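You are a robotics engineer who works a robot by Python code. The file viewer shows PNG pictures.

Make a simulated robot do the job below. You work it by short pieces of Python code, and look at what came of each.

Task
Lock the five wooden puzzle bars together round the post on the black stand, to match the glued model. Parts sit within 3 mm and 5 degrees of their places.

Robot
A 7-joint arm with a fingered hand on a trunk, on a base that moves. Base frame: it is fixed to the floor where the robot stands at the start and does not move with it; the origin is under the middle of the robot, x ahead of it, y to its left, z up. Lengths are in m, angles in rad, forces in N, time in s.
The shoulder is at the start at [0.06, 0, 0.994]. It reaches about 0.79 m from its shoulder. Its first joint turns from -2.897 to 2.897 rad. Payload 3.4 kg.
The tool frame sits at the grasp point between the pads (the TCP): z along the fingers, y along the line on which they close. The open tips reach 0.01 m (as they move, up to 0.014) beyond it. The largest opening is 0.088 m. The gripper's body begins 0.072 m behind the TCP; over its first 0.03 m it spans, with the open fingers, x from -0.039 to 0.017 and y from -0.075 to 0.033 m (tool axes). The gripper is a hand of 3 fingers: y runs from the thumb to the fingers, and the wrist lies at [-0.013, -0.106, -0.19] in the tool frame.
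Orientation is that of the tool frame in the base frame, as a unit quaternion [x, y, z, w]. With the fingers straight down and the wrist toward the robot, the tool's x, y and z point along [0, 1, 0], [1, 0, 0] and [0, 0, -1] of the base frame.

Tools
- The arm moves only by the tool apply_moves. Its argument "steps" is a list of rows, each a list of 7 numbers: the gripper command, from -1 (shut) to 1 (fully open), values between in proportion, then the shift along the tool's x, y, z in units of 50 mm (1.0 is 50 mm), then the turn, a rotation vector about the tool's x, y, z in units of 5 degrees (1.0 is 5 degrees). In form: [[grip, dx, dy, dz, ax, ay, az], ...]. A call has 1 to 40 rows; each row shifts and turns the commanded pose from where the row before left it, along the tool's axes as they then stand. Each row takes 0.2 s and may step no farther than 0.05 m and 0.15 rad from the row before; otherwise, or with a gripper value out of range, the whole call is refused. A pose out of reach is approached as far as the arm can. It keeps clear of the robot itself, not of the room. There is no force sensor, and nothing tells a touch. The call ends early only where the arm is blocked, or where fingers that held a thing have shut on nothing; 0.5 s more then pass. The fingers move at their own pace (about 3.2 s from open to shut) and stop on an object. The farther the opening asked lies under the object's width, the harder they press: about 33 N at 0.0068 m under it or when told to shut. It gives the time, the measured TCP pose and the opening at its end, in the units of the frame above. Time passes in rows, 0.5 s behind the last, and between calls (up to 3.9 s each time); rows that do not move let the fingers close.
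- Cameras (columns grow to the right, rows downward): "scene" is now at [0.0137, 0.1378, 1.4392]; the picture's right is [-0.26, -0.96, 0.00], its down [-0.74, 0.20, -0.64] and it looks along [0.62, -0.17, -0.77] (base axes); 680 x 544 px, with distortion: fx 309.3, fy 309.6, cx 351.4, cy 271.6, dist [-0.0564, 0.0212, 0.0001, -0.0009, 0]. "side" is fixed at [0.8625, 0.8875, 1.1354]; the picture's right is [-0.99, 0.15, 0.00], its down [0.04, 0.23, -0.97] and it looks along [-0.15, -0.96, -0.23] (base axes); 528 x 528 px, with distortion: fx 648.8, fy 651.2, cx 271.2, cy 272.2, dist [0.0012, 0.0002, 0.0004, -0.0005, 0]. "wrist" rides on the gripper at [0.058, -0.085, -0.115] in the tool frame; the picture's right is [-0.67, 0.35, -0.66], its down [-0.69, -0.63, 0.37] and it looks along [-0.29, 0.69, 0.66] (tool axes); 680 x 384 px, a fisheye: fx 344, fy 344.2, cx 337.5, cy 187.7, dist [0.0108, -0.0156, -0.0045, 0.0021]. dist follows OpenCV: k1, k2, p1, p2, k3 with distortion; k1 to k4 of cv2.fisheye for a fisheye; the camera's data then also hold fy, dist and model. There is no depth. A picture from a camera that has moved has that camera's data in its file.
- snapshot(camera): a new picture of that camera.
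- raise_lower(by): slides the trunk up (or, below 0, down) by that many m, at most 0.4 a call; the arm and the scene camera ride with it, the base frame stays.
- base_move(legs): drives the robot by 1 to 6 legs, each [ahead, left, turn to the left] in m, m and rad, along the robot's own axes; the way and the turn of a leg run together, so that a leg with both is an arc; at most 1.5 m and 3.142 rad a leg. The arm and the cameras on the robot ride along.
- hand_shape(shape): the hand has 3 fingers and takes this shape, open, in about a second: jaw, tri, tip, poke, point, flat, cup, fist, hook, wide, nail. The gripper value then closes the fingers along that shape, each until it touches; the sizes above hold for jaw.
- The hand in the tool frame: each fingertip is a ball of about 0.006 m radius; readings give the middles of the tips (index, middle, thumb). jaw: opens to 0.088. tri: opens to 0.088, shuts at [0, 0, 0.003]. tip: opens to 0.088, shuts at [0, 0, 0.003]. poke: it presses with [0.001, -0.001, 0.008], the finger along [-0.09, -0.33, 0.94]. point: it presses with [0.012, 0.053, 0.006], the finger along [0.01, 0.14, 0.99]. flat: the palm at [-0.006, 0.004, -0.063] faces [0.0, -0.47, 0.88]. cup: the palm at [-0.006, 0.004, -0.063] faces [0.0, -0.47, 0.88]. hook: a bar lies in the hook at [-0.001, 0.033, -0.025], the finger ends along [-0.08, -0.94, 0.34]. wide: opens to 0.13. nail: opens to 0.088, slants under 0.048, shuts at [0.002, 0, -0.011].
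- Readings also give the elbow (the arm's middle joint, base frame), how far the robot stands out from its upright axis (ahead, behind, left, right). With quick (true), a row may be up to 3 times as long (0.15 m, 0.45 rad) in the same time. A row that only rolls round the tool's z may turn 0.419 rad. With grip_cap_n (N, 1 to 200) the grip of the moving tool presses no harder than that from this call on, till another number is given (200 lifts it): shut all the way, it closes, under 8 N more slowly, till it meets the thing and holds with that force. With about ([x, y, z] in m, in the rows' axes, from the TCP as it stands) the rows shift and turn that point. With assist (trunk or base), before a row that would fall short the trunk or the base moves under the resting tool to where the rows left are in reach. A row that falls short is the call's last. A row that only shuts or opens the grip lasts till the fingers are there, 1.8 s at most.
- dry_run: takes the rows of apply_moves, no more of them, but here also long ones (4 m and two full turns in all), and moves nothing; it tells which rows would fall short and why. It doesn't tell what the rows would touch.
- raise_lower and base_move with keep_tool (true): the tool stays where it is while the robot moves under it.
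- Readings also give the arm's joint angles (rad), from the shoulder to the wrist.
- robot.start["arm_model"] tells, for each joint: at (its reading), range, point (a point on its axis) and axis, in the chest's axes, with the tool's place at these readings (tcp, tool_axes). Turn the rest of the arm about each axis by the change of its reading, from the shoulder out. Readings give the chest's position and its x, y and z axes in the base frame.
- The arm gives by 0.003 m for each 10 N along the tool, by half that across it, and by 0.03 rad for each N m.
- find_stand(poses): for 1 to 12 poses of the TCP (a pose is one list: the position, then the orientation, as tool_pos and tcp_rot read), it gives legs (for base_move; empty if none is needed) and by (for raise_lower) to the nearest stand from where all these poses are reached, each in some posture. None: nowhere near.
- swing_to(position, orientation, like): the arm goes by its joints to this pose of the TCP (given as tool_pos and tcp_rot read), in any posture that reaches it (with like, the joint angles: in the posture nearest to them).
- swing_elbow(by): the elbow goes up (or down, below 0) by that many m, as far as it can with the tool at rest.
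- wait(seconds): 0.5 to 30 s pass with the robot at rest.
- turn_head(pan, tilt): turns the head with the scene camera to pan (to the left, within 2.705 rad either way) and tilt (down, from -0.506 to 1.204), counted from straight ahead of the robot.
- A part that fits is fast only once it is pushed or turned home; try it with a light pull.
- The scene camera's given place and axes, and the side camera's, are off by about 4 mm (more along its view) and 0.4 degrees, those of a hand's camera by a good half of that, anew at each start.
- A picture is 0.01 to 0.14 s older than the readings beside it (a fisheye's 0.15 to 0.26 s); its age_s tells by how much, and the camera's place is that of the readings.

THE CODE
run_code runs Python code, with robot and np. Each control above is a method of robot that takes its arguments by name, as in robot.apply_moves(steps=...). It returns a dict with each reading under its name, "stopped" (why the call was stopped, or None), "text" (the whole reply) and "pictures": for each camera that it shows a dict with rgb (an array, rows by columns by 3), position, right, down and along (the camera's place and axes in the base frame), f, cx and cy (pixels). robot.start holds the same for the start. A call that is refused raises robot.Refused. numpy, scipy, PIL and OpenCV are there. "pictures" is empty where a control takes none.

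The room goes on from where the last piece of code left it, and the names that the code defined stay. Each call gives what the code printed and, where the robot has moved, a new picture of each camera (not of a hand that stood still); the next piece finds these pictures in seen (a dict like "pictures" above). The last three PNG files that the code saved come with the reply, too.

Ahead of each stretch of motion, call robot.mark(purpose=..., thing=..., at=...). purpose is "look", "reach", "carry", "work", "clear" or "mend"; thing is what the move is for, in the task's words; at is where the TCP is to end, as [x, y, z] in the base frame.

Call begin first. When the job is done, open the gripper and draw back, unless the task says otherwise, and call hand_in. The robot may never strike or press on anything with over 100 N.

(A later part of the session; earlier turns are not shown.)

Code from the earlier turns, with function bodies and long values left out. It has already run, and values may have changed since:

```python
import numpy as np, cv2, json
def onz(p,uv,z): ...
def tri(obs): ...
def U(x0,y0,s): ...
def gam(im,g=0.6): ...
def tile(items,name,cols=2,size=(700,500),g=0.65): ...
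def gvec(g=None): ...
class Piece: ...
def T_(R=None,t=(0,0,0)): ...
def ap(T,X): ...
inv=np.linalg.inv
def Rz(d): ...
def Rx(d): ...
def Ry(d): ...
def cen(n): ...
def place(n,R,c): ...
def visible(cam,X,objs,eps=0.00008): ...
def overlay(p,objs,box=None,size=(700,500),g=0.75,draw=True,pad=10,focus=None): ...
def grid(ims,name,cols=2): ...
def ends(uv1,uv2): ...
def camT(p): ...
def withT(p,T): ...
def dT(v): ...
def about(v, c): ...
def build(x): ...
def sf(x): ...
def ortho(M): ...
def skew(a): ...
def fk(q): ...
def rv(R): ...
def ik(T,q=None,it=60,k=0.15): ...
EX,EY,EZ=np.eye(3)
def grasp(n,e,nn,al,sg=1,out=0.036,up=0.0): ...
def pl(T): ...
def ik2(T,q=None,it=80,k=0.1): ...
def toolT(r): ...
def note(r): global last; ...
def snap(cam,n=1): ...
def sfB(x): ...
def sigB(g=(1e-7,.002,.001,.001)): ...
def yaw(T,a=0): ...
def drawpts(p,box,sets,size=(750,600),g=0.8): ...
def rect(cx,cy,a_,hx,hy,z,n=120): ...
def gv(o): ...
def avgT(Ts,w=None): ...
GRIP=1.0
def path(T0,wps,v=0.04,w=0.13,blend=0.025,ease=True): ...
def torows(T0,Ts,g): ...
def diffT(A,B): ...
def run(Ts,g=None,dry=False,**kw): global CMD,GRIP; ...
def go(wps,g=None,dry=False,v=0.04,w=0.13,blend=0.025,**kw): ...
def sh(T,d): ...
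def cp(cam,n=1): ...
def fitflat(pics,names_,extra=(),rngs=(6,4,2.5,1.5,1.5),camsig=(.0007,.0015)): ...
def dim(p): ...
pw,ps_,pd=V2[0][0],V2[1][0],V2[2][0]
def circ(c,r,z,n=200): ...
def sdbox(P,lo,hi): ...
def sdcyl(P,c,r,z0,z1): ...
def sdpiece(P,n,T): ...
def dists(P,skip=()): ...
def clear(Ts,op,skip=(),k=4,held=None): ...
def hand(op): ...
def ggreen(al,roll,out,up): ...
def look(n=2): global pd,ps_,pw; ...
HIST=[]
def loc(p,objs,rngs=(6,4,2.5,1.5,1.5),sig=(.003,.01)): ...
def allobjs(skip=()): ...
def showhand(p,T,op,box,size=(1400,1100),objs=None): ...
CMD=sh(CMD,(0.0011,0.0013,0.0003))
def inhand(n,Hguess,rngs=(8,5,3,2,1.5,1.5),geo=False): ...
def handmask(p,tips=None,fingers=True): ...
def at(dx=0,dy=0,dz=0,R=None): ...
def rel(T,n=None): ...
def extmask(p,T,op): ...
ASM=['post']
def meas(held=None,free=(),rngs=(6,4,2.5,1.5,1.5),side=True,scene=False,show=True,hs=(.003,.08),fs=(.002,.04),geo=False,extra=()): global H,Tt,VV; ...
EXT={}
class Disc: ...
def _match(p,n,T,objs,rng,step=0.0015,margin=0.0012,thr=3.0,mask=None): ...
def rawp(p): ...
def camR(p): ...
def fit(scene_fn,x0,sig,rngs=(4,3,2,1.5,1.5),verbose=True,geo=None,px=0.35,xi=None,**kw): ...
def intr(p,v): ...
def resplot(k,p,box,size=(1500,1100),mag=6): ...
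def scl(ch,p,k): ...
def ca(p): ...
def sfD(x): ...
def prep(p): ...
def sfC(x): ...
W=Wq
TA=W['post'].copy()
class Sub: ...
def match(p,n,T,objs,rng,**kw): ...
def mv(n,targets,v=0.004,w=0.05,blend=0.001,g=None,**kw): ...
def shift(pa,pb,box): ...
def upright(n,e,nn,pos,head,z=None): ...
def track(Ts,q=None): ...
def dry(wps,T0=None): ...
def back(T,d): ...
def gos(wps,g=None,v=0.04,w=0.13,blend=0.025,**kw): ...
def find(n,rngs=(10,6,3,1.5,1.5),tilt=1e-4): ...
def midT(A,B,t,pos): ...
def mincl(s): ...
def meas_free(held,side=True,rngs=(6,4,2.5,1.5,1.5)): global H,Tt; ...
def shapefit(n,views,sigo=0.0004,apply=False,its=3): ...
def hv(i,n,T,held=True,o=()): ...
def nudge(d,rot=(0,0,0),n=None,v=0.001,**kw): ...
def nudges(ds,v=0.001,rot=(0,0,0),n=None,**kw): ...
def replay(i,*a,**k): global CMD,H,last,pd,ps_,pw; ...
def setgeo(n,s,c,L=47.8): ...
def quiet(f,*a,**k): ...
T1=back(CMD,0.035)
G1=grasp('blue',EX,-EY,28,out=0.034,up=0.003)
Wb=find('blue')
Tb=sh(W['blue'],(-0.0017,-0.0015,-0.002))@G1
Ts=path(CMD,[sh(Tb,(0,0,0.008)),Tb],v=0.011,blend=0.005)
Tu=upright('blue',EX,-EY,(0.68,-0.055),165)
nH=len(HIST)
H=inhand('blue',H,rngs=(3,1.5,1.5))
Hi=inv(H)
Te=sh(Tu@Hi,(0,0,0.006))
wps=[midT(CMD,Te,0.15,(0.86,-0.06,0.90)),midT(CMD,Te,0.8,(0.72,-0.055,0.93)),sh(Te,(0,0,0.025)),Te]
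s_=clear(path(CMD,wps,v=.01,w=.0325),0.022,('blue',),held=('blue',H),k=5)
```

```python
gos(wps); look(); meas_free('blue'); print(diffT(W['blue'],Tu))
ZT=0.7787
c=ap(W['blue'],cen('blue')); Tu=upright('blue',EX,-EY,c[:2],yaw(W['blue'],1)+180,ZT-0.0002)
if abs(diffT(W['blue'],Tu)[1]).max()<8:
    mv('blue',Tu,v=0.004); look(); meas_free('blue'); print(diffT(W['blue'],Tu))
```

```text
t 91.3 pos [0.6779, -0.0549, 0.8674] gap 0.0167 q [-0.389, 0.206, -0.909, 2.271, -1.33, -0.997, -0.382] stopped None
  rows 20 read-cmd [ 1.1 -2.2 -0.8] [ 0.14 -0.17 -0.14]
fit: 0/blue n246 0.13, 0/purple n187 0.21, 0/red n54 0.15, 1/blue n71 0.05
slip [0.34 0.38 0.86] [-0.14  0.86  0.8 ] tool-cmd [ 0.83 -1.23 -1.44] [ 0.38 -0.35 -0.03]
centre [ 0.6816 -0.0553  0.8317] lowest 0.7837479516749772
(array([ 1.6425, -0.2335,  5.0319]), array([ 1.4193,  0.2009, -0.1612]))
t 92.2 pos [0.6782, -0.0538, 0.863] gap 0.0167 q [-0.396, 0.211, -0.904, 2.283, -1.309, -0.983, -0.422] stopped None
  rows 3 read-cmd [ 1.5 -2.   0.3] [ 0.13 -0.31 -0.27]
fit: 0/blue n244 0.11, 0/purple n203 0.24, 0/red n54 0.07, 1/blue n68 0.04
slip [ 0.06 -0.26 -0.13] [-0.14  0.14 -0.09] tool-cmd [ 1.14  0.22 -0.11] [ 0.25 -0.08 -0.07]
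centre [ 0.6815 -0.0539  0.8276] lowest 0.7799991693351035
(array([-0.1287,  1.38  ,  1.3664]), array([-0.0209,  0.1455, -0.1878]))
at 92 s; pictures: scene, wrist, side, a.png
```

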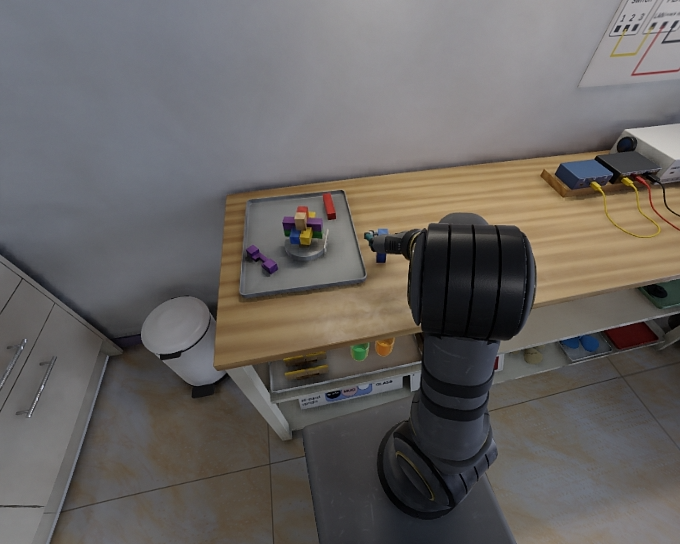

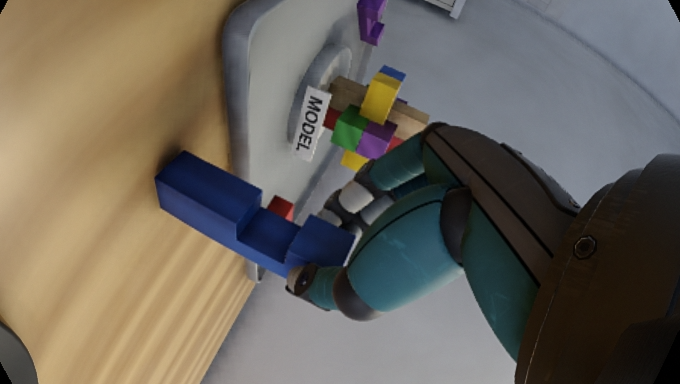

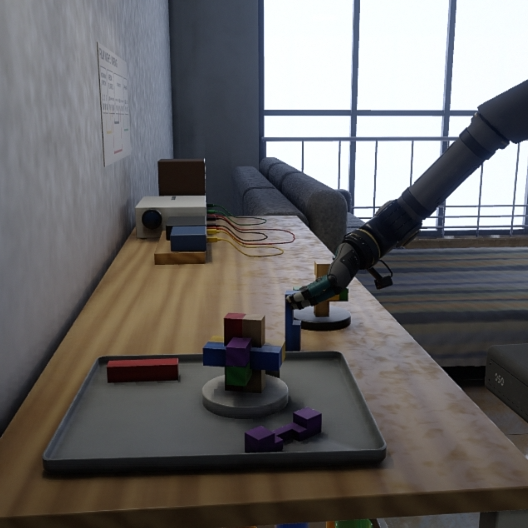

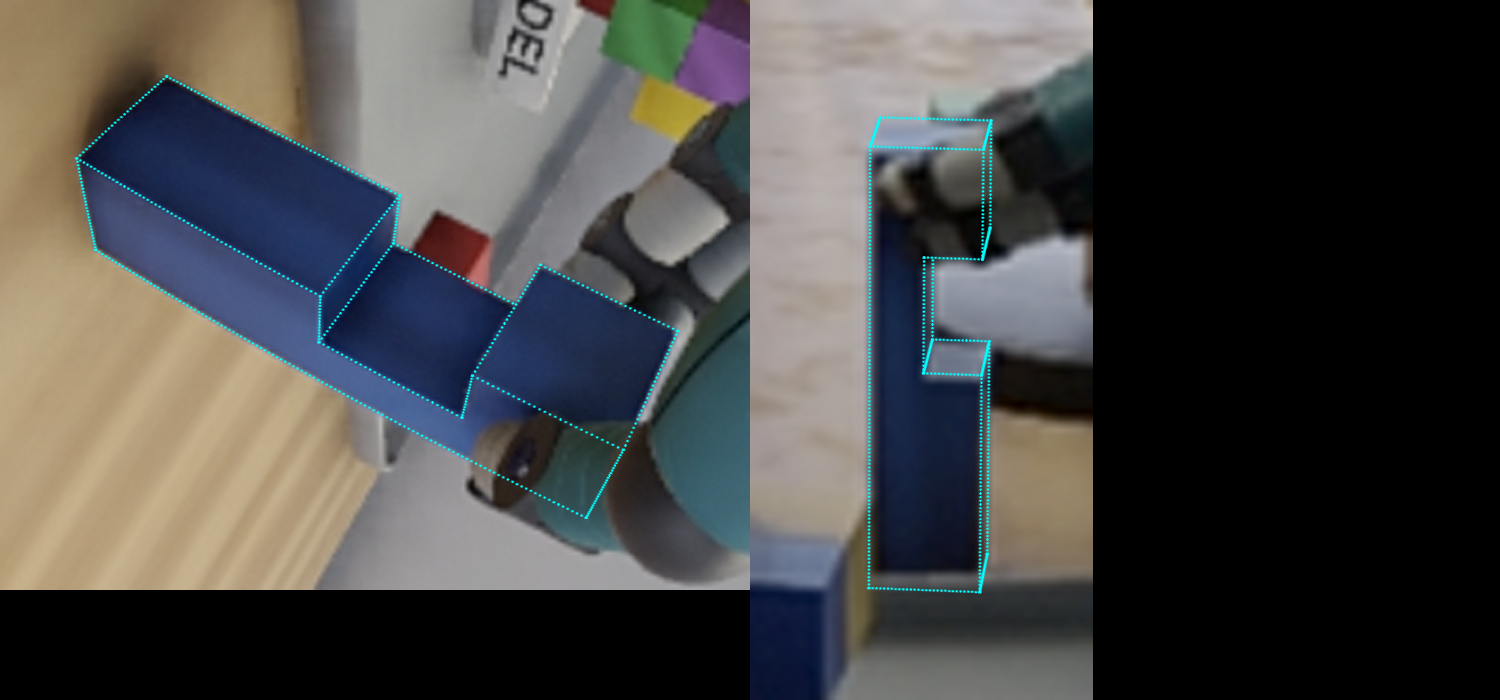

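```python
T1=sh(CMD,(0,0,-0.0011)); run([T1]*5,[-1,-1,gv(0.021),gv(0.026),gv(0.052)]); look(); Wb=find('blue')
def squared(n,T,e,nn):
    c=ap(T,cen(n)+0.036*np.array(e)); d=T[:3,:3]@np.array(nn); return upright(n,e,nn,c[:2],np.degrees(np.arctan2(d[1],d[0])),c[2]-0.036-0.0478)
Wb=squared('blue',Wb,EX,-EY); W['blue']=Wb
G2=grasp('blue',EX,EZ,42,out=0.037,up=0.0); Tb=Wb@G2
Ts=path(CMD,[Tb],w=0.12); s_=clear(Ts,0.055); print(s_); assert mincl(s_)>4 and np.median(abs(fit.res[0]))<0.25
robot.mark(purpose='reach',thing='blue puzzle bar',at=Tb[:3,3].tolist())
run(Ts+[Tb],[gv(0.058)]*(len(Ts)-3)+[gv(0.036)]*4); look(); pw['mask_blue']=handmask(pw,fingers=False); Wb=find('blue')
```

```text
t 94.5 pos [0.6766, -0.0542, 0.8609] gap 0.0503 q [-0.396, 0.213, -0.902, 2.286, -1.304, -0.984, -0.428] stopped None
  rows 5 read-cmd [-0.1 -2.4 -0.7] [ 0.13 -0.31 -0.27]
fit: 0/blue n249 0.10
shift [-1.57 -4.83  0.18] [-0.04 -0.24  1.8 ]
thumb-blue 8.9 index-rim 54.4 cam-yellow 61.8 index-floor 69.9
t 98.3 pos [0.6807, -0.057, 0.8659] gap 0.0353 q [-0.782, 0.41, -0.677, 1.876, 2.117, -0.812, -2.302] stopped None
  rows 16 read-cmd [ 0.1 -1.4  0.2] [-0.1  -0.1  -0.28]
fit: 0/blue n267 0.16
shift [-1.72  0.16  0.77] [-0.43 -0.05  0.66]
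at 98 s; pictures: scene, wrist, side, a.png
```

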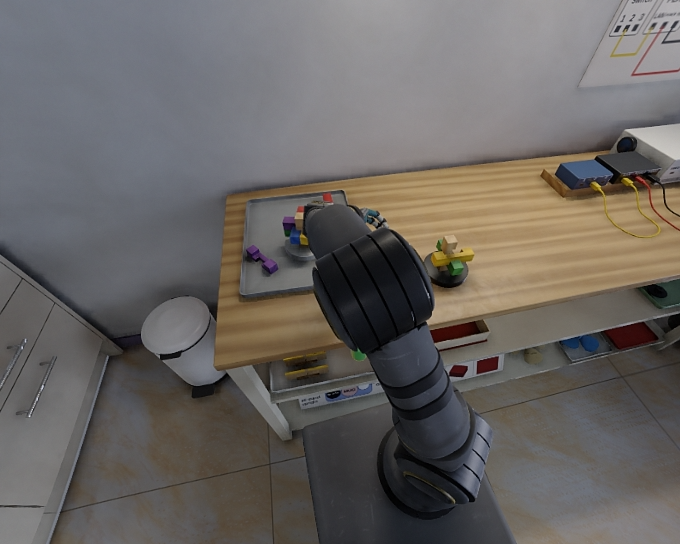

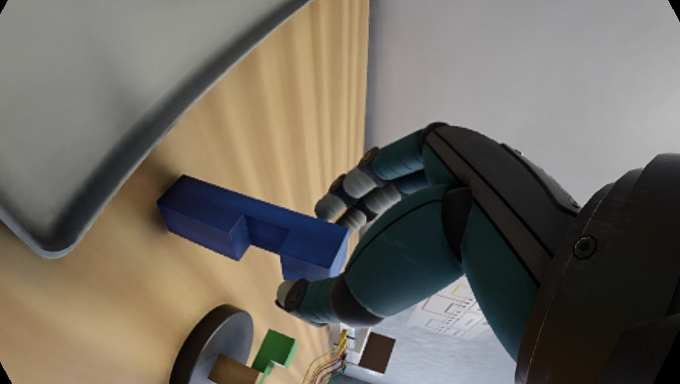

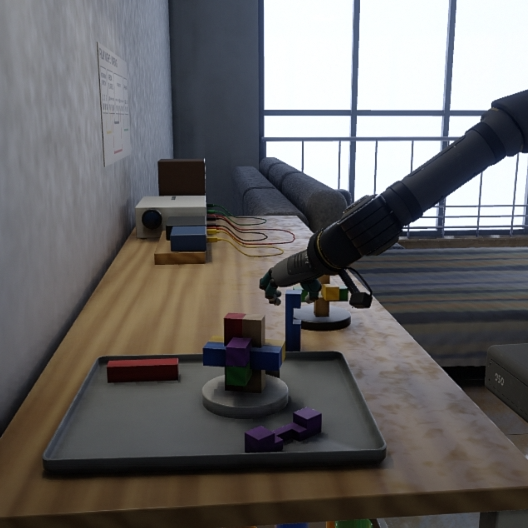

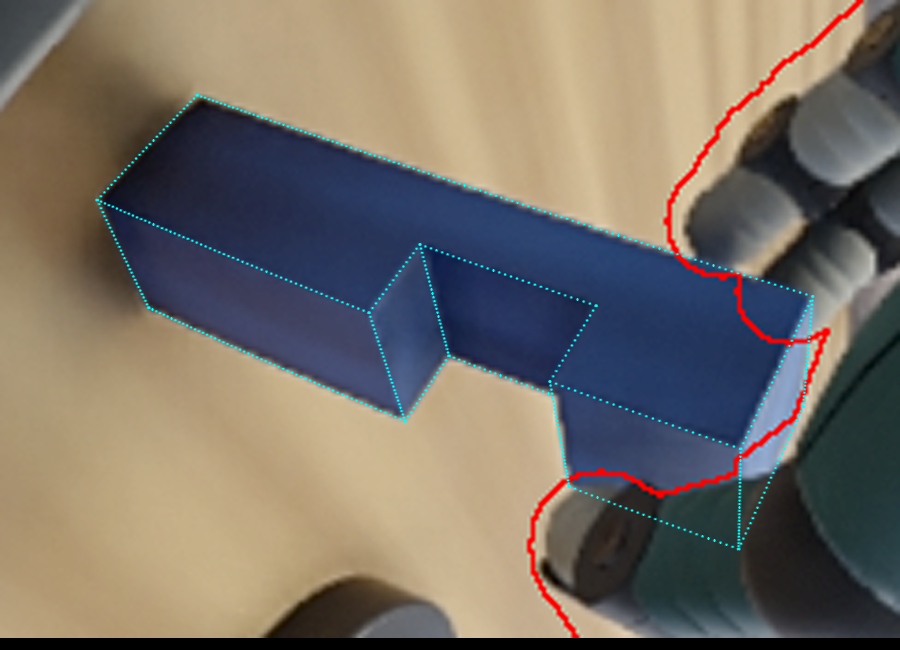

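```python
Wb=squared('blue',Wb,EX,-EY); Tb=Wb@G2
run([Tb,Tb,Tb],[gv(0.032),gv(0.028),-1],grip_cap_n=20); print(last['fingertips'])
robot.mark(purpose='carry',thing='blue puzzle bar',at=(at(20)@G2)[:3,3].tolist())
go([sh(Tb,(0,0,0.03))],v=0.025); look(); H=inhand('blue',inv(G2)); Hi=inv(H)
Te=at(72,6,12)@Hi
wps=[midT(CMD,Te,0.45,(0.70,-0.16,0.94)),midT(CMD,Te,0.95,(0.665,-0.31,0.90)),Te]
print(clear(path(CMD,wps,v=.01,w=.0325),0.022,('blue',),held=('blue',H),k=5))
go(wps+[at(60)@Hi,at(18)@Hi,at(18,20)@Hi],dry=True)
```

```text
t 100.4 pos [0.6792, -0.0561, 0.8663] gap 0.0202 q [-0.787, 0.401, -0.681, 1.89, 2.103, -0.806, -2.297] stopped None
  rows 3 read-cmd [ 0.4 -1.  -0.2] [-0.06 -0.02 -0.36]
[[0.0037, 0.0159, 0.0034], [-0.0086, 0.0161, 0.0026], [-0.0003, -0.015, 0.0025]]
t 101.4 pos [0.6779, -0.0566, 0.8964] gap 0.0203 q [-0.784, 0.33, -0.668, 1.857, 2.121, -0.867, -2.384] stopped None
  rows 2 read-cmd [-0.9 -1.5 -0.1] [-0.15 -0.15 -0.47]
fit: 0/blue n232 0.18
in-hand change (tool axes) mm [-0.86  1.18  0.42] deg [ 0.94 -0.87  1.9 ] sd [0.05 0.12 0.19] [0.12 0.13 0.12]
tips on piece [[32.4, 15.0, 4.1], [41.9, 15.6, -3.7], [36.3, -15.7, 1.0]]
held-yellow 6.3 held-green 12.2 held-post 24.6 held-floor 33.4 held-rim 46.7
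17 rows: would fall short: row 10, 11, 12, 13 (row 10: joint 7 at its end (1 is at the shoulder); short by 0.012 m and 0.07 rad; another posture of the arm reaches the last pose; with assist the robot looks for a place from which the rows are in reach)
fingertips at the last pose, as now bent (base frame): [[0.649, -0.251, 0.847], [0.649, -0.26, 0.838], [0.618, -0.253, 0.844]]
at 101 s; pictures: scene, wrist, side, a.png
```

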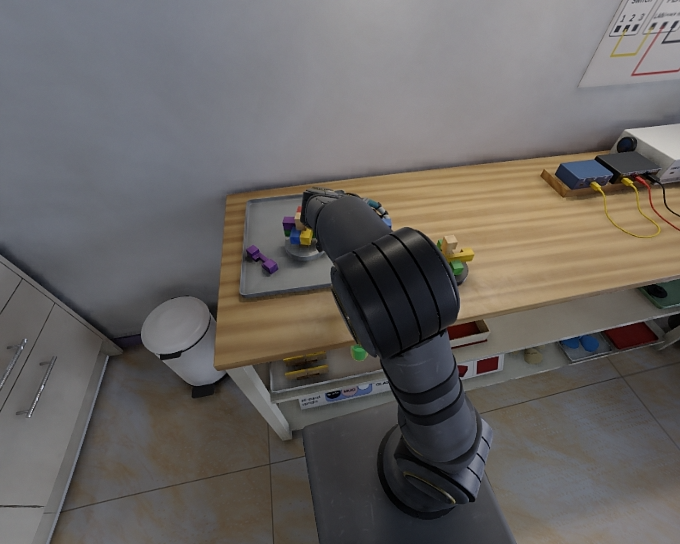

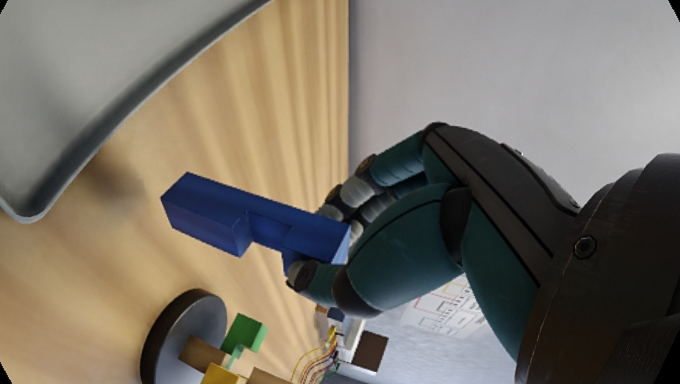

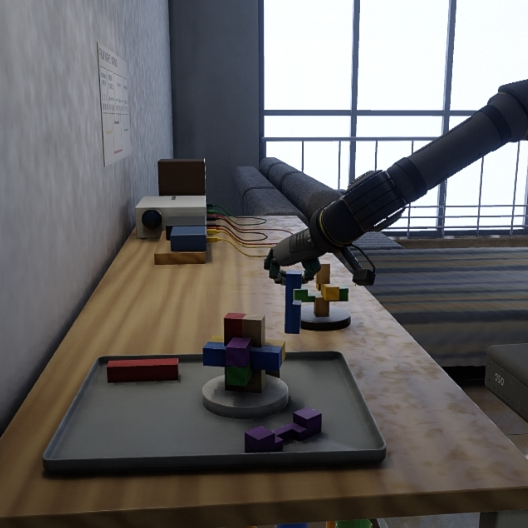

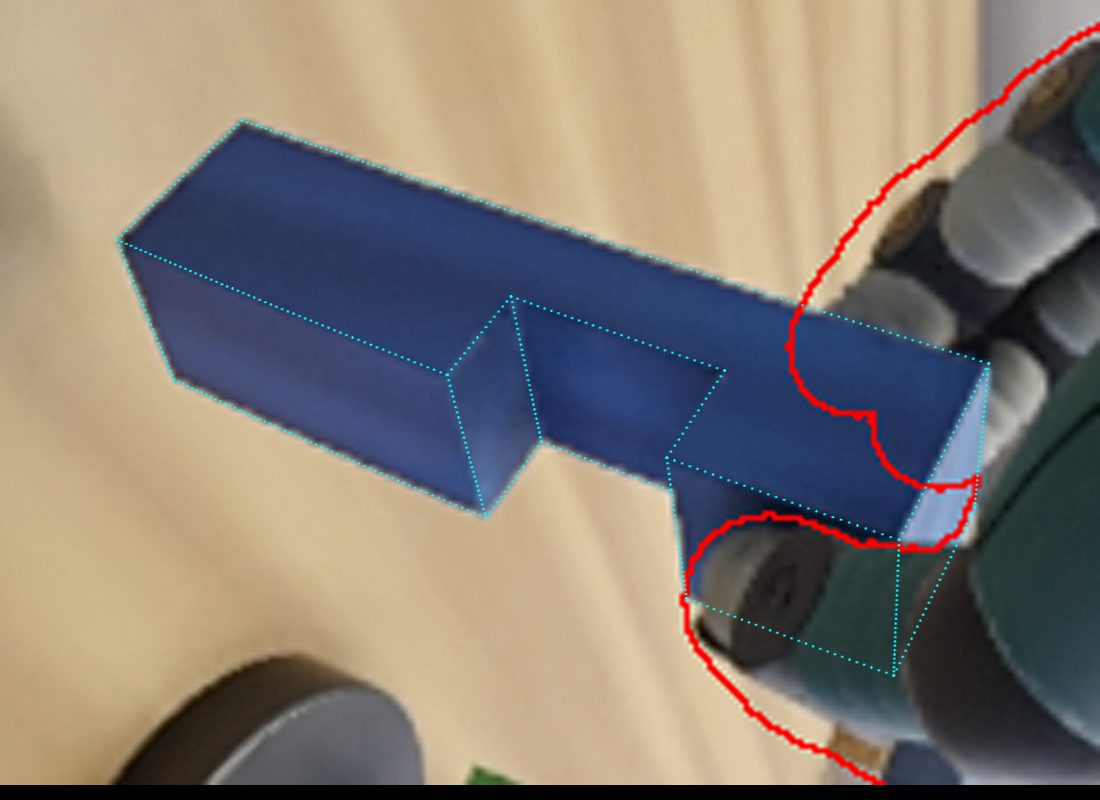

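```python
CH=T_(None,last['chest position']); qn=np.array(last['joint angles'])
Te=at(74,8,14)@Hi; Tq=at(105,50,70)@Hi
def jpath(qa,qb,Ta,Tb_,n=12):
    out=[]; Ea=inv(CH@fk(qa)[0])@Ta; Eb=inv(CH@fk(qb)[0])@Tb_
    for t in np.arange(1,n+1)/n: out.append(CH@fk(qa+(qb-qa)*t)[0]@avgT([Ea,Eb],[1-t+1e-9,t]))
    return out
for seed in ([0.55,0.9,-0.7,1.1,1.5,1.7,-1.1],[0.0,0.9,-1.0,1.1,0.9,1.5,-0.9]):
    qe,e=ik(inv(CH)@Tq,np.array(seed),k=0.0); print(qe,e)
    wps=jpath(qn,qe,CMD,Tq); print(np.array([T[:3,3] for T in wps]).round(3).tolist())
    p0=CMD[:3,3]; p1=np.array([0.72,-0.14,0.99]); p2=Tq[:3,3]
    wps=[T_(T[:3,:3],(1-t)**2*p0+2*t*(1-t)*p1+t*t*p2) for T,t in zip(wps,np.arange(1,13)/12)]+[Te]
    print(clear(path(CMD,wps,v=.01,w=.0325),0.022,('blue',),held=('blue',H),k=5))
    go(wps+[at(60)@Hi,at(18)@Hi,at(18,20)@Hi],dry=True)
```

```text
[ 0.8633  1.1867 -0.7239  0.4349  1.6563  1.8014 -0.7053] 0.02645782341448111
[[0.74, -0.082, 0.913], [0.792, -0.112, 0.934], [0.833, -0.143, 0.957], [0.862, -0.173, 0.978], [0.878, -0.201, 0.993], [0.882, -0.228, 1.0], [0.874, -0.252, 0.999], [0.854, -0.275, 0.99], [0.821, -0.296, 0.975], [0.777, -0.315, 0.956], [0.723, -0.33, 0.935], [0.659, -0.342, 0.916]]
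held-yellow 8.3 held-green 14.5 held-post 26.6 held-floor 33.2 held-rim 46.0
23 rows: would fall short: row 18 (row 18: the arm is stretched; short by 0.009 m and 0.052 rad; another posture of the arm reaches the last pose; with assist the robot looks for a place from which the rows are in reach)
fingertips at the last pose, as now bent (base frame): [[0.649, -0.251, 0.847], [0.649, -0.26, 0.838], [0.618, -0.253, 0.844]]
[ 0.8196  1.1246 -0.7014  0.5719  1.5992  1.7871 -0.7711] 0.023437763194822627
[[0.738, -0.081, 0.911], [0.788, -0.109, 0.93], [0.827, -0.138, 0.95], [0.855, -0.167, 0.968], [0.87, -0.195, 0.981], [0.874, -0.221, 0.987], [0.866, -0.246, 0.986], [0.846, -0.27, 0.979], [0.815, -0.292, 0.966], [0.772, -0.312, 0.949], [0.72, -0.329, 0.932], [0.659, -0.342, 0.916]]
held-yellow 8.3 held-green 14.5 held-post 26.6 held-floor 33.3 held-rim 46.0
22 rows: would fall short: row 17 (row 17: the arm is stretched; short by 0.007 m and 0.035 rad; another posture of the arm reaches the last pose; with assist the robot looks for a place from which the rows are in reach)
fingertips at the last pose, as now bent (base frame): [[0.649, -0.251, 0.847], [0.649, -0.261, 0.838], [0.618, -0.253, 0.844]]
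at 101 s; pictures: scene, wrist, side
```

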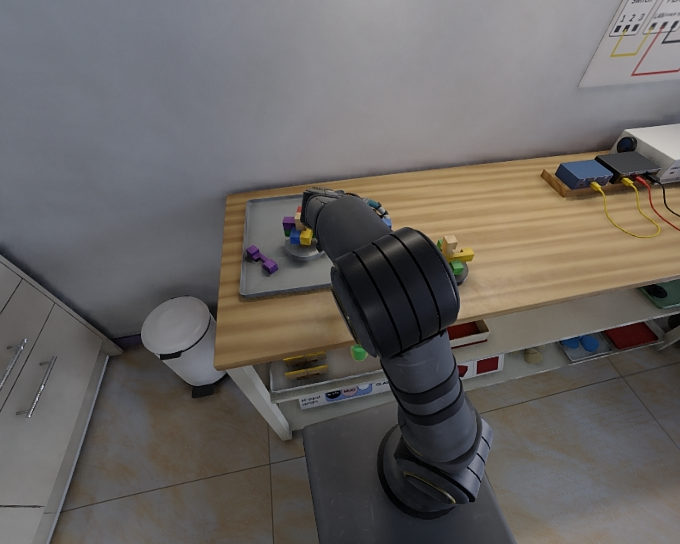

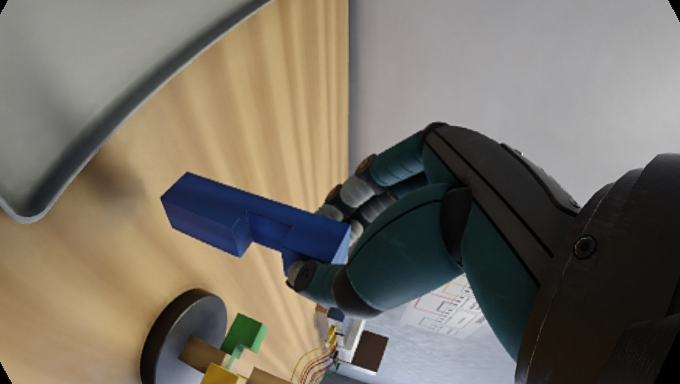

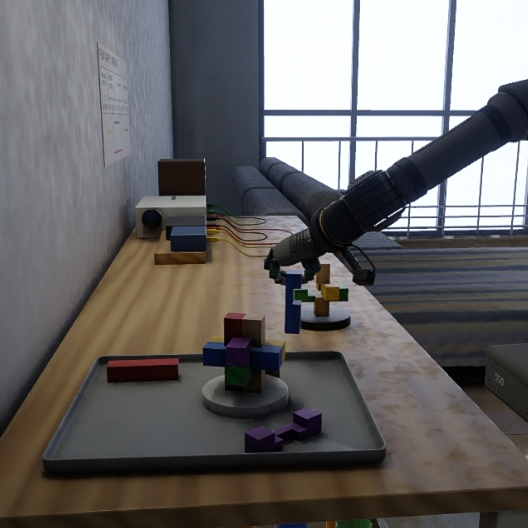

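```python
Te=at(66,6,8)@Hi; Tq=at(72,22,55)@Hi
qe,e=ik(inv(CH)@Tq,np.array([0.55,0.9,-0.7,1.1,1.5,1.7,-1.1]),k=0.0); print(qe,e)
wps=jpath(qn,qe,CMD,Tq); p0=CMD[:3,3]; p1=np.array([0.74,-0.14,0.99]); p2=Tq[:3,3]
wps=[T_(T[:3,:3],(1-t)**2*p0+2*t*(1-t)*p1+t*t*p2) for T,t in zip(wps,np.arange(1,13)/12)]+[Te]
print(clear(path(CMD,wps[:-1],v=.01,w=.0325),0.022,('blue',),held=('blue',H),k=5))
print(clear(path(Tq,[Te],v=.01,w=.0325),0.022,('blue',),held=('blue',H),k=5))
go(wps+[at(60)@Hi,at(18)@Hi,at(18,20)@Hi,at(45,20)@Hi],dry=True)
```

```text
[ 0.7383  1.0373 -0.704   0.7948  1.5189  1.7758 -0.8887] 1.903842621923889e-16
held-post 23.4 held-floor 33.4 held-yellow 40.3 held-green 42.8 held-rim 46.1
held-green 6.2 held-yellow 6.4 held-post 19.1 held-stand 44.4 middle-floor 60.3
21 rows: every row is in reach
fingertips at the last pose, as now bent (base frame): [[0.648, -0.278, 0.847], [0.647, -0.288, 0.838], [0.616, -0.28, 0.844]]
at 101 s; pictures: scene, wrist, side
```

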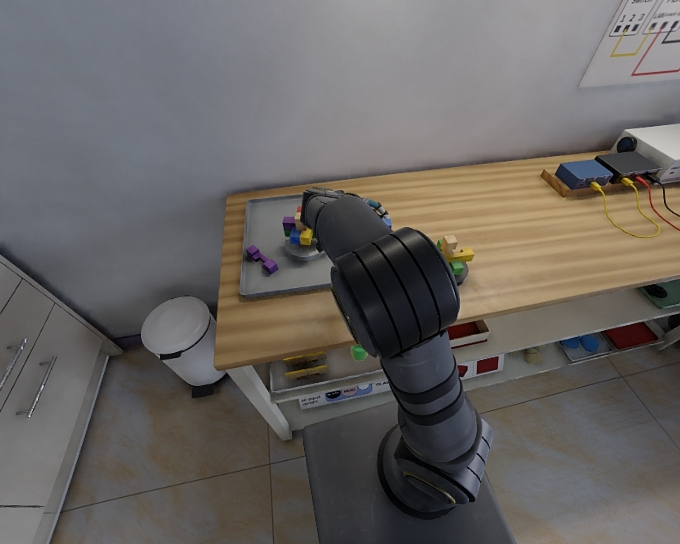

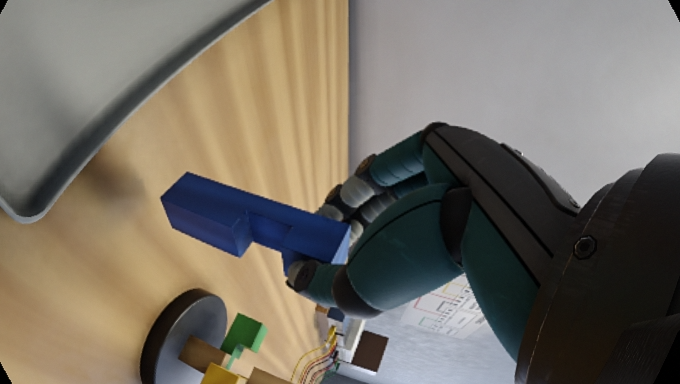

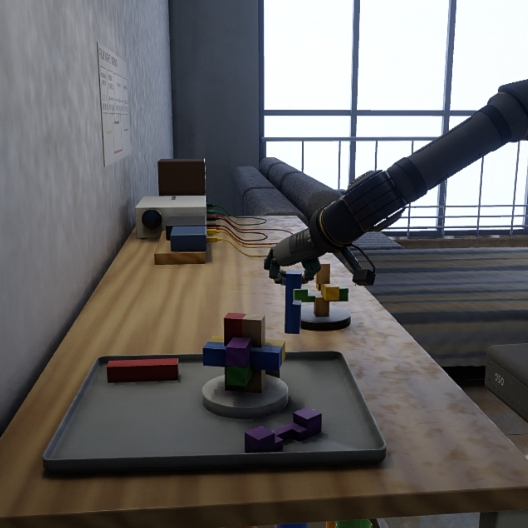

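```python
wps[-1]=at(67,10,25)@Hi
gos(wps); look(); meas('blue',['yellow','green'],rngs=(10,6,4,2.5,1.5,1.5),fs=(.0005,.01))
```

```text
t 105.8 pos [0.6196, -0.3047, 0.8695] gap 0.0192 q [-1.609, -1.243, -1.883, 0.956, -0.157, 1.33, -0.501] stopped None
  rows 19 read-cmd [-1.  -2.4 -1.7] [ 0.08 -0.13 -0.23]
fit: 0/blue n266 0.15, 0/yellow n231 0.11, 0/green n146 0.11, 0/post n186 0.09, 1/blue n34 0.21, 1/yellow n41 0.09, 1/green n100 0.11, 1/post n78 0.08
cam adj(model axes) [-1.52  1.13  1.81] [ 0.04 -0.01  0.14] | tool-cmd [-0.69  0.76 -0.9 ] [ 0.16  0.2  -0.09]
  blue [66.64 10.18 22.67] [ 2.04 -0.94  1.23]
  yellow [ 0.03  0.19 -0.77] [-0.4   1.76  0.07]
  green [-0.04  0.2  -0.42] [ 0.13  1.84 -0.2 ]
  slip (piece axes) [ 0.35 -0.65 -1.56] [ 1.88 -1.13  1.32]
at 106 s; pictures: scene, wrist, side, a.png
```

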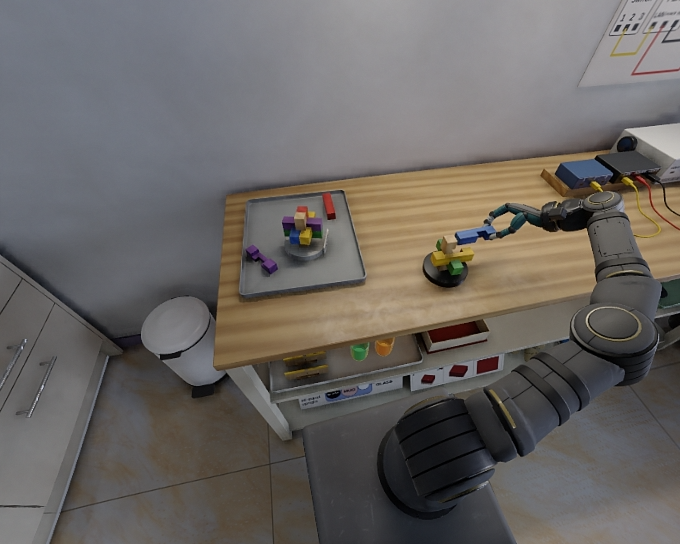

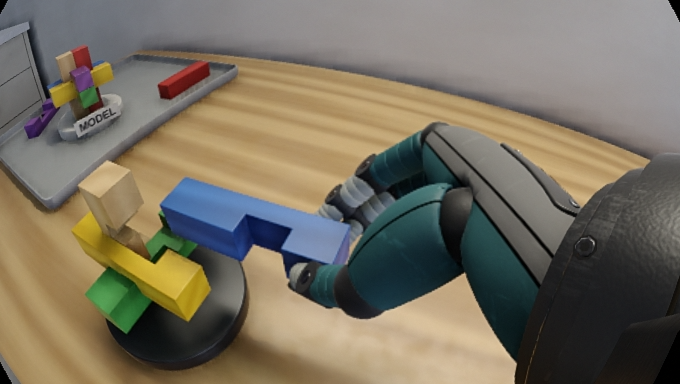

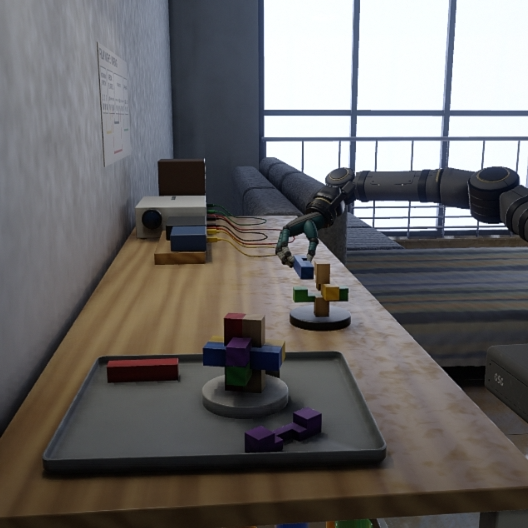

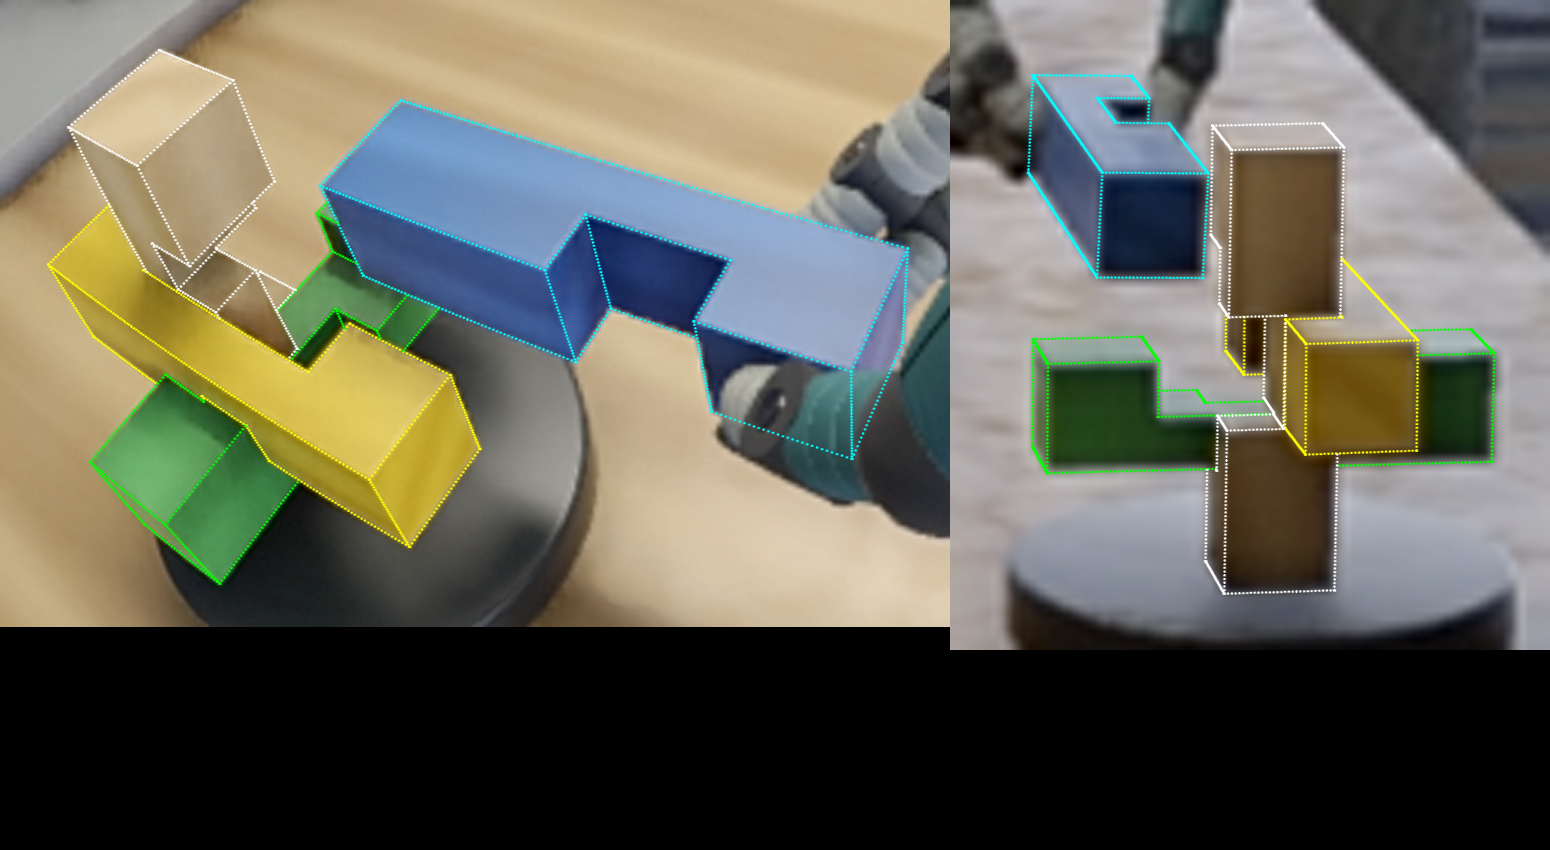

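```python
mv('blue',[at(65,3.5,8),at(63.5,1.8,1.0)],v=0.01,blend=0.003); look()
for e_ in (0.3,0.5,0.4):
    setgeo('blue',e_,e_,48-e_); meas('blue',['yellow','green'],fs=(.0005,.01),show=(e_==0.4))
```

```text
t 107.1 pos [0.6124, -0.3015, 0.8486] gap 0.0192 q [-1.569, -1.251, -1.902, 1.035, -0.166, 1.286, -0.485] stopped None
  rows 5 read-cmd [ 0.6 -2.7 -0.3] [ 0.14 -0.1  -0.19]
fit: 0/blue n254 0.14, 0/yellow n238 0.11, 0/green n170 0.08, 0/post n206 0.09, 1/blue n29 0.19, 1/yellow n41 0.09, 1/green n100 0.13, 1/post n71 0.07
cam adj(model axes) [-0.79  2.11  0.78] [ 0.07 -0.03  0.15] | tool-cmd [0.05 1.39 0.61] [ 0.07  0.14 -0.11]
  blue [63.79  2.94  1.7 ] [-0.12  0.17  0.21]
  yellow [-0.04  0.16 -0.7 ] [-0.33  1.73 -0.06]
  green [-0.09  0.16 -0.39] [ 0.08  1.92 -0.28]
  slip (piece axes) [-0.46  0.49 -0.8 ] [-0.03  0.21  0.22]
fit: 0/blue n246 0.15, 0/yellow n238 0.11, 0/green n170 0.09, 0/post n206 0.10, 1/blue n26 0.99, 1/yellow n41 0.09, 1/green n100 0.13, 1/post n71 0.07
cam adj(model axes) [-0.78  2.1   0.79] [ 0.07 -0.04  0.15] | tool-cmd [0.06 1.38 0.63] [ 0.07  0.14 -0.11]
  blue [64.78  1.67  3.53] [-0.19 -0.59 -0.37]
  yellow [-0.04  0.16 -0.7 ] [-0.34  1.72 -0.06]
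  green [-0.08  0.15 -0.39] [ 0.07  1.92 -0.28]
  slip (piece axes) [ 0.97 -1.27  1.82] [-0.07 -0.75 -0.58]
fit: 0/blue n244 0.14, 0/yellow n238 0.11, 0/green n170 0.09, 0/post n206 0.09, 1/blue n30 0.65, 1/yellow n41 0.10, 1/green n100 0.13, 1/post n71 0.07
cam adj(model axes) [-0.82  2.12  0.73] [ 0.07 -0.02  0.15] | tool-cmd [0.02 1.4  0.57] [ 0.07  0.16 -0.11]
  blue [64.2   2.42  2.45] [-0.14 -0.08 -0.01]
  yellow [-0.07  0.17 -0.71] [-0.33  1.74 -0.06]
  green [-0.12  0.17 -0.4 ] [ 0.06  1.96 -0.27]
  slip (piece axes) [-0.55  0.73 -1.03] [0.05 0.48 0.36]
at 107 s; pictures: scene, wrist, side, a.png
```

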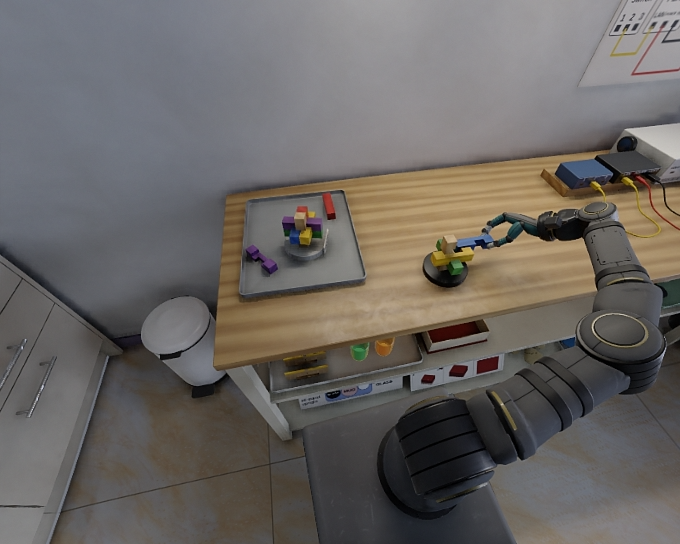

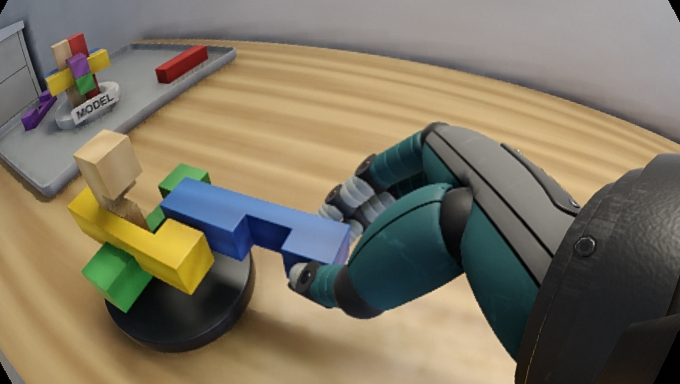

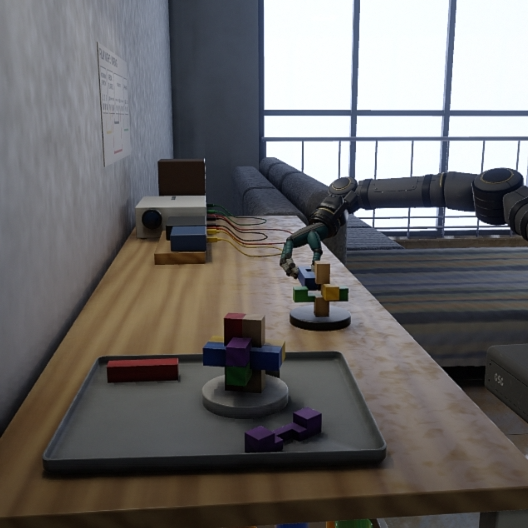

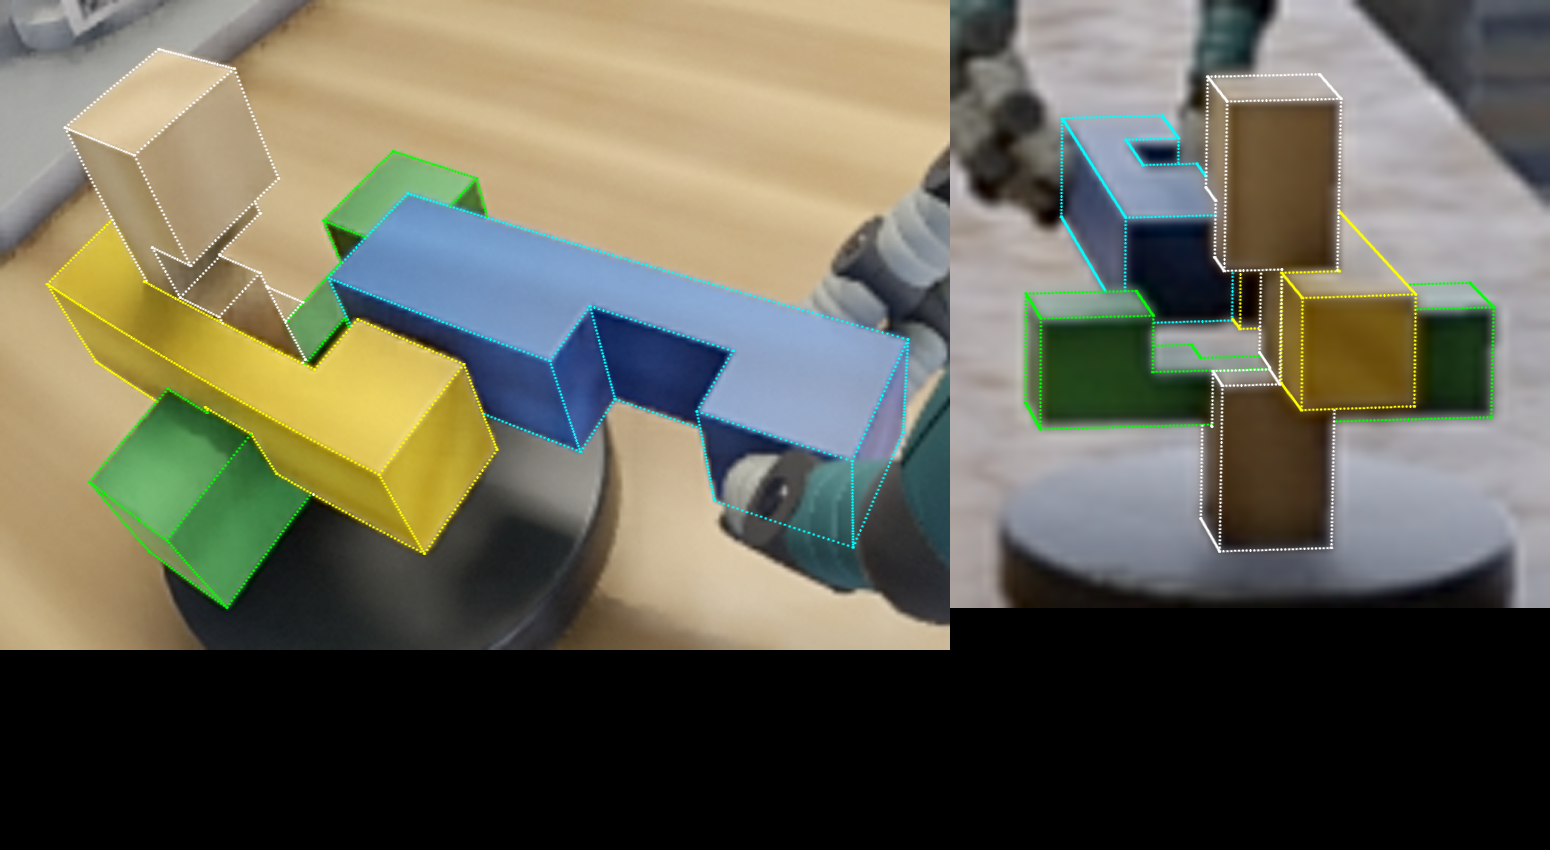

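```python
def scan(n,free,es=(0.15,0.2,0.25,0.3,0.35,0.4),scene=False):
    for e_ in es:
        setgeo(n,e_,e_,48-e_); o=quiet(meas,n,free,fs=(.0005,.01),show=False,scene=scene,rngs=(4,3,3,1.5))
        print(e_,[t for t in o[0][5:].split(', ') if n in t],o[2])
p=loc(ps_,[(n,W[n],n!='blue') for n in ASM+['blue']],rngs=(3,3),sig=(.002,.0005)); EXT['scene']=inv(camT(ps_))@camT(p)
scan('blue',['yellow','green'],scene=True)
```

```text
fit: 0/post n198 0.17, 0/green n179 0.09, 0/yellow n268 0.10
cam adj [-1.1  -0.47  0.45] [-0. -0. -0.]
0.15 ['0/blue n253 0.25', '1/blue n30 0.15', '2/blue n171 0.35']   blue [63.51  3.32  0.97] [-0.25  0.41  0.32]
0.2 ['0/blue n253 0.18', '1/blue n30 0.10', '2/blue n171 0.31']   blue [63.64  3.12  1.25] [-0.19  0.31  0.23]
0.25 ['0/blue n254 0.16', '1/blue n30 0.14', '2/blue n170 0.29']   blue [63.77  2.92  1.52] [-0.15  0.21  0.15]
0.3 ['0/blue n255 0.14', '1/blue n29 0.21', '2/blue n160 0.25']   blue [63.89  2.76  1.76] [-0.14  0.13  0.09]
0.35 ['0/blue n244 0.15', '1/blue n30 0.35', '2/blue n154 0.24']   blue [64.02  2.56  2.04] [-0.15  0.06  0.03]
0.4 ['0/blue n244 0.15', '1/blue n30 0.50', '2/blue n152 0.24']   blue [64.14  2.36  2.33] [-0.14 -0.03 -0.05]
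at 107 s; pictures: none, as the robot has not moved
```

```python
setgeo('blue',.27,.27,47.73)
def mb(show=False,held='blue',free=('yellow','green')):
    meas(held,list(free),fs=(.001,.02),show=show)
    if held=='blue': print('  nose',((ap(inv(TA)@W['blue'],[-.0477,.012,0])-[0,.012,0])*1000).round(2))
mb()
robot.mark(purpose='work',thing='blue puzzle bar',at=(at(20)@inv(H))[:3,3].tolist())
mv('blue',at(61.3,0.4,0.4),v=0.0015); look(); mb()
```

```text
fit: 0/blue n253 0.16, 0/yellow n238 0.11, 0/green n170 0.09, 0/post n206 0.09, 1/blue n30 0.17, 1/yellow n41 0.09, 1/green n100 0.13, 1/post n71 0.07
cam adj(model axes) [-0.74  2.06  0.83] [ 0.06 -0.05  0.14] | tool-cmd [0.1  1.34 0.67] [ 0.06  0.13 -0.12]
  blue [63.69  3.06  1.51] [-0.13  0.25  0.27]
  yellow [ 0.01  0.13 -0.67] [-0.34  1.71 -0.07]
  green [-0.05  0.14 -0.39] [ 0.07  1.91 -0.31]
  slip (piece axes) [-0.56  0.67 -0.97] [0.01 0.34 0.26]
  nose [15.99  2.84  1.72]
t 108.1 pos [0.6107, -0.299, 0.8475] gap 0.0194 q [-1.536, -1.244, -1.895, 1.087, -0.162, 1.255, -0.489] stopped None
  rows 5 read-cmd [ 1.6 -2.8 -0.5] [ 0.24 -0.37 -0.25]
fit: 0/blue n249 0.16, 0/yellow n246 0.12, 0/green n173 0.09, 0/post n207 0.11, 1/blue n28 0.22, 1/yellow n40 0.15, 1/green n100 0.14, 1/post n68 0.07
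cam adj(model axes) [0.68 1.61 0.05] [-0.1  -0.05  0.21] | tool-cmd [ 0.76  0.78 -0.52] [ 0.27  0.24 -0.24]
  blue [62.02  0.03 -0.41] [-0.29  0.24 -0.2 ]
  yellow [ 0.28 -0.05 -0.47] [-0.27  1.62 -0.42]
  green [ 0.16  0.   -0.34] [ 0.13  1.84 -0.65]
  slip (piece axes) [0.07 0.09 0.3 ] [-0.49  0.13 -0.08]
  nose [14.32  0.2  -0.21]
at 108 s; pictures: scene, wrist, side
```

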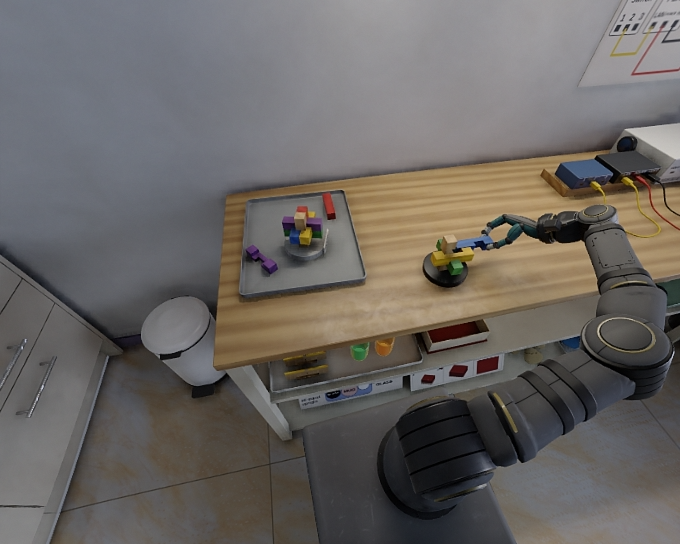

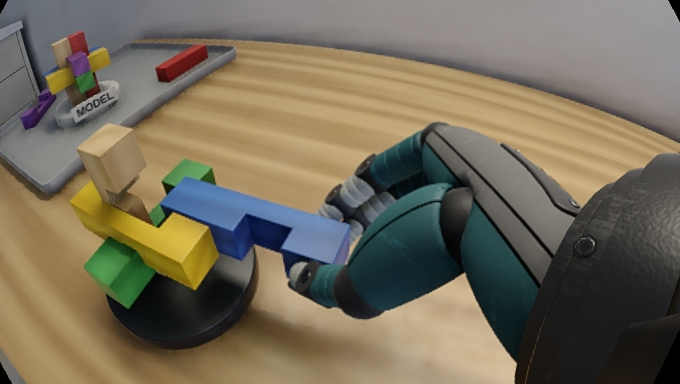

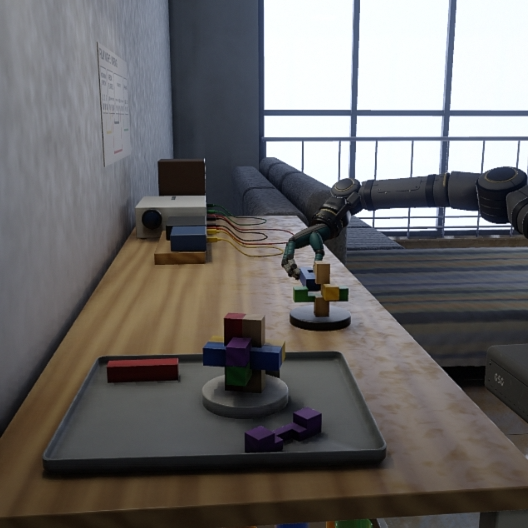

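```python
mv('blue',at(58,-0.05,0.0),v=0.0015); look(); mb()
```

```text
t 109.3 pos [0.609, -0.2938, 0.8483] gap 0.0194 q [-1.529, -1.234, -1.892, 1.112, -0.166, 1.244, -0.489] stopped None
  rows 5 read-cmd [-0.3 -1.6 -0.2] [ 0.14  0.1  -0.03]
fit: 0/blue n248 0.14, 0/yellow n247 0.13, 0/green n162 0.09, 0/post n208 0.11, 1/blue n33 0.56, 1/yellow n40 0.13, 1/green n100 0.15, 1/post n68 0.08
cam adj(model axes) [-0.46  1.35 -1.56] [ 0.05 -0.06  0.04] | tool-cmd [ 0.3   1.13 -0.42] [ 0.02  0.02 -0.03]
  blue [57.59  0.14 -0.08] [-0.2  -0.36  0.11]
  yellow [ 0.22 -0.1  -0.48] [-0.29  1.57 -0.5 ]
  green [ 0.14 -0.05 -0.33] [ 0.17  1.79 -0.71]
  slip (piece axes) [ 0.03  0.01 -0.01] [ 0.05 -0.13 -0.1 ]
  nose [ 9.89  0.05 -0.37]
at 109 s; pictures: scene, wrist, side
```

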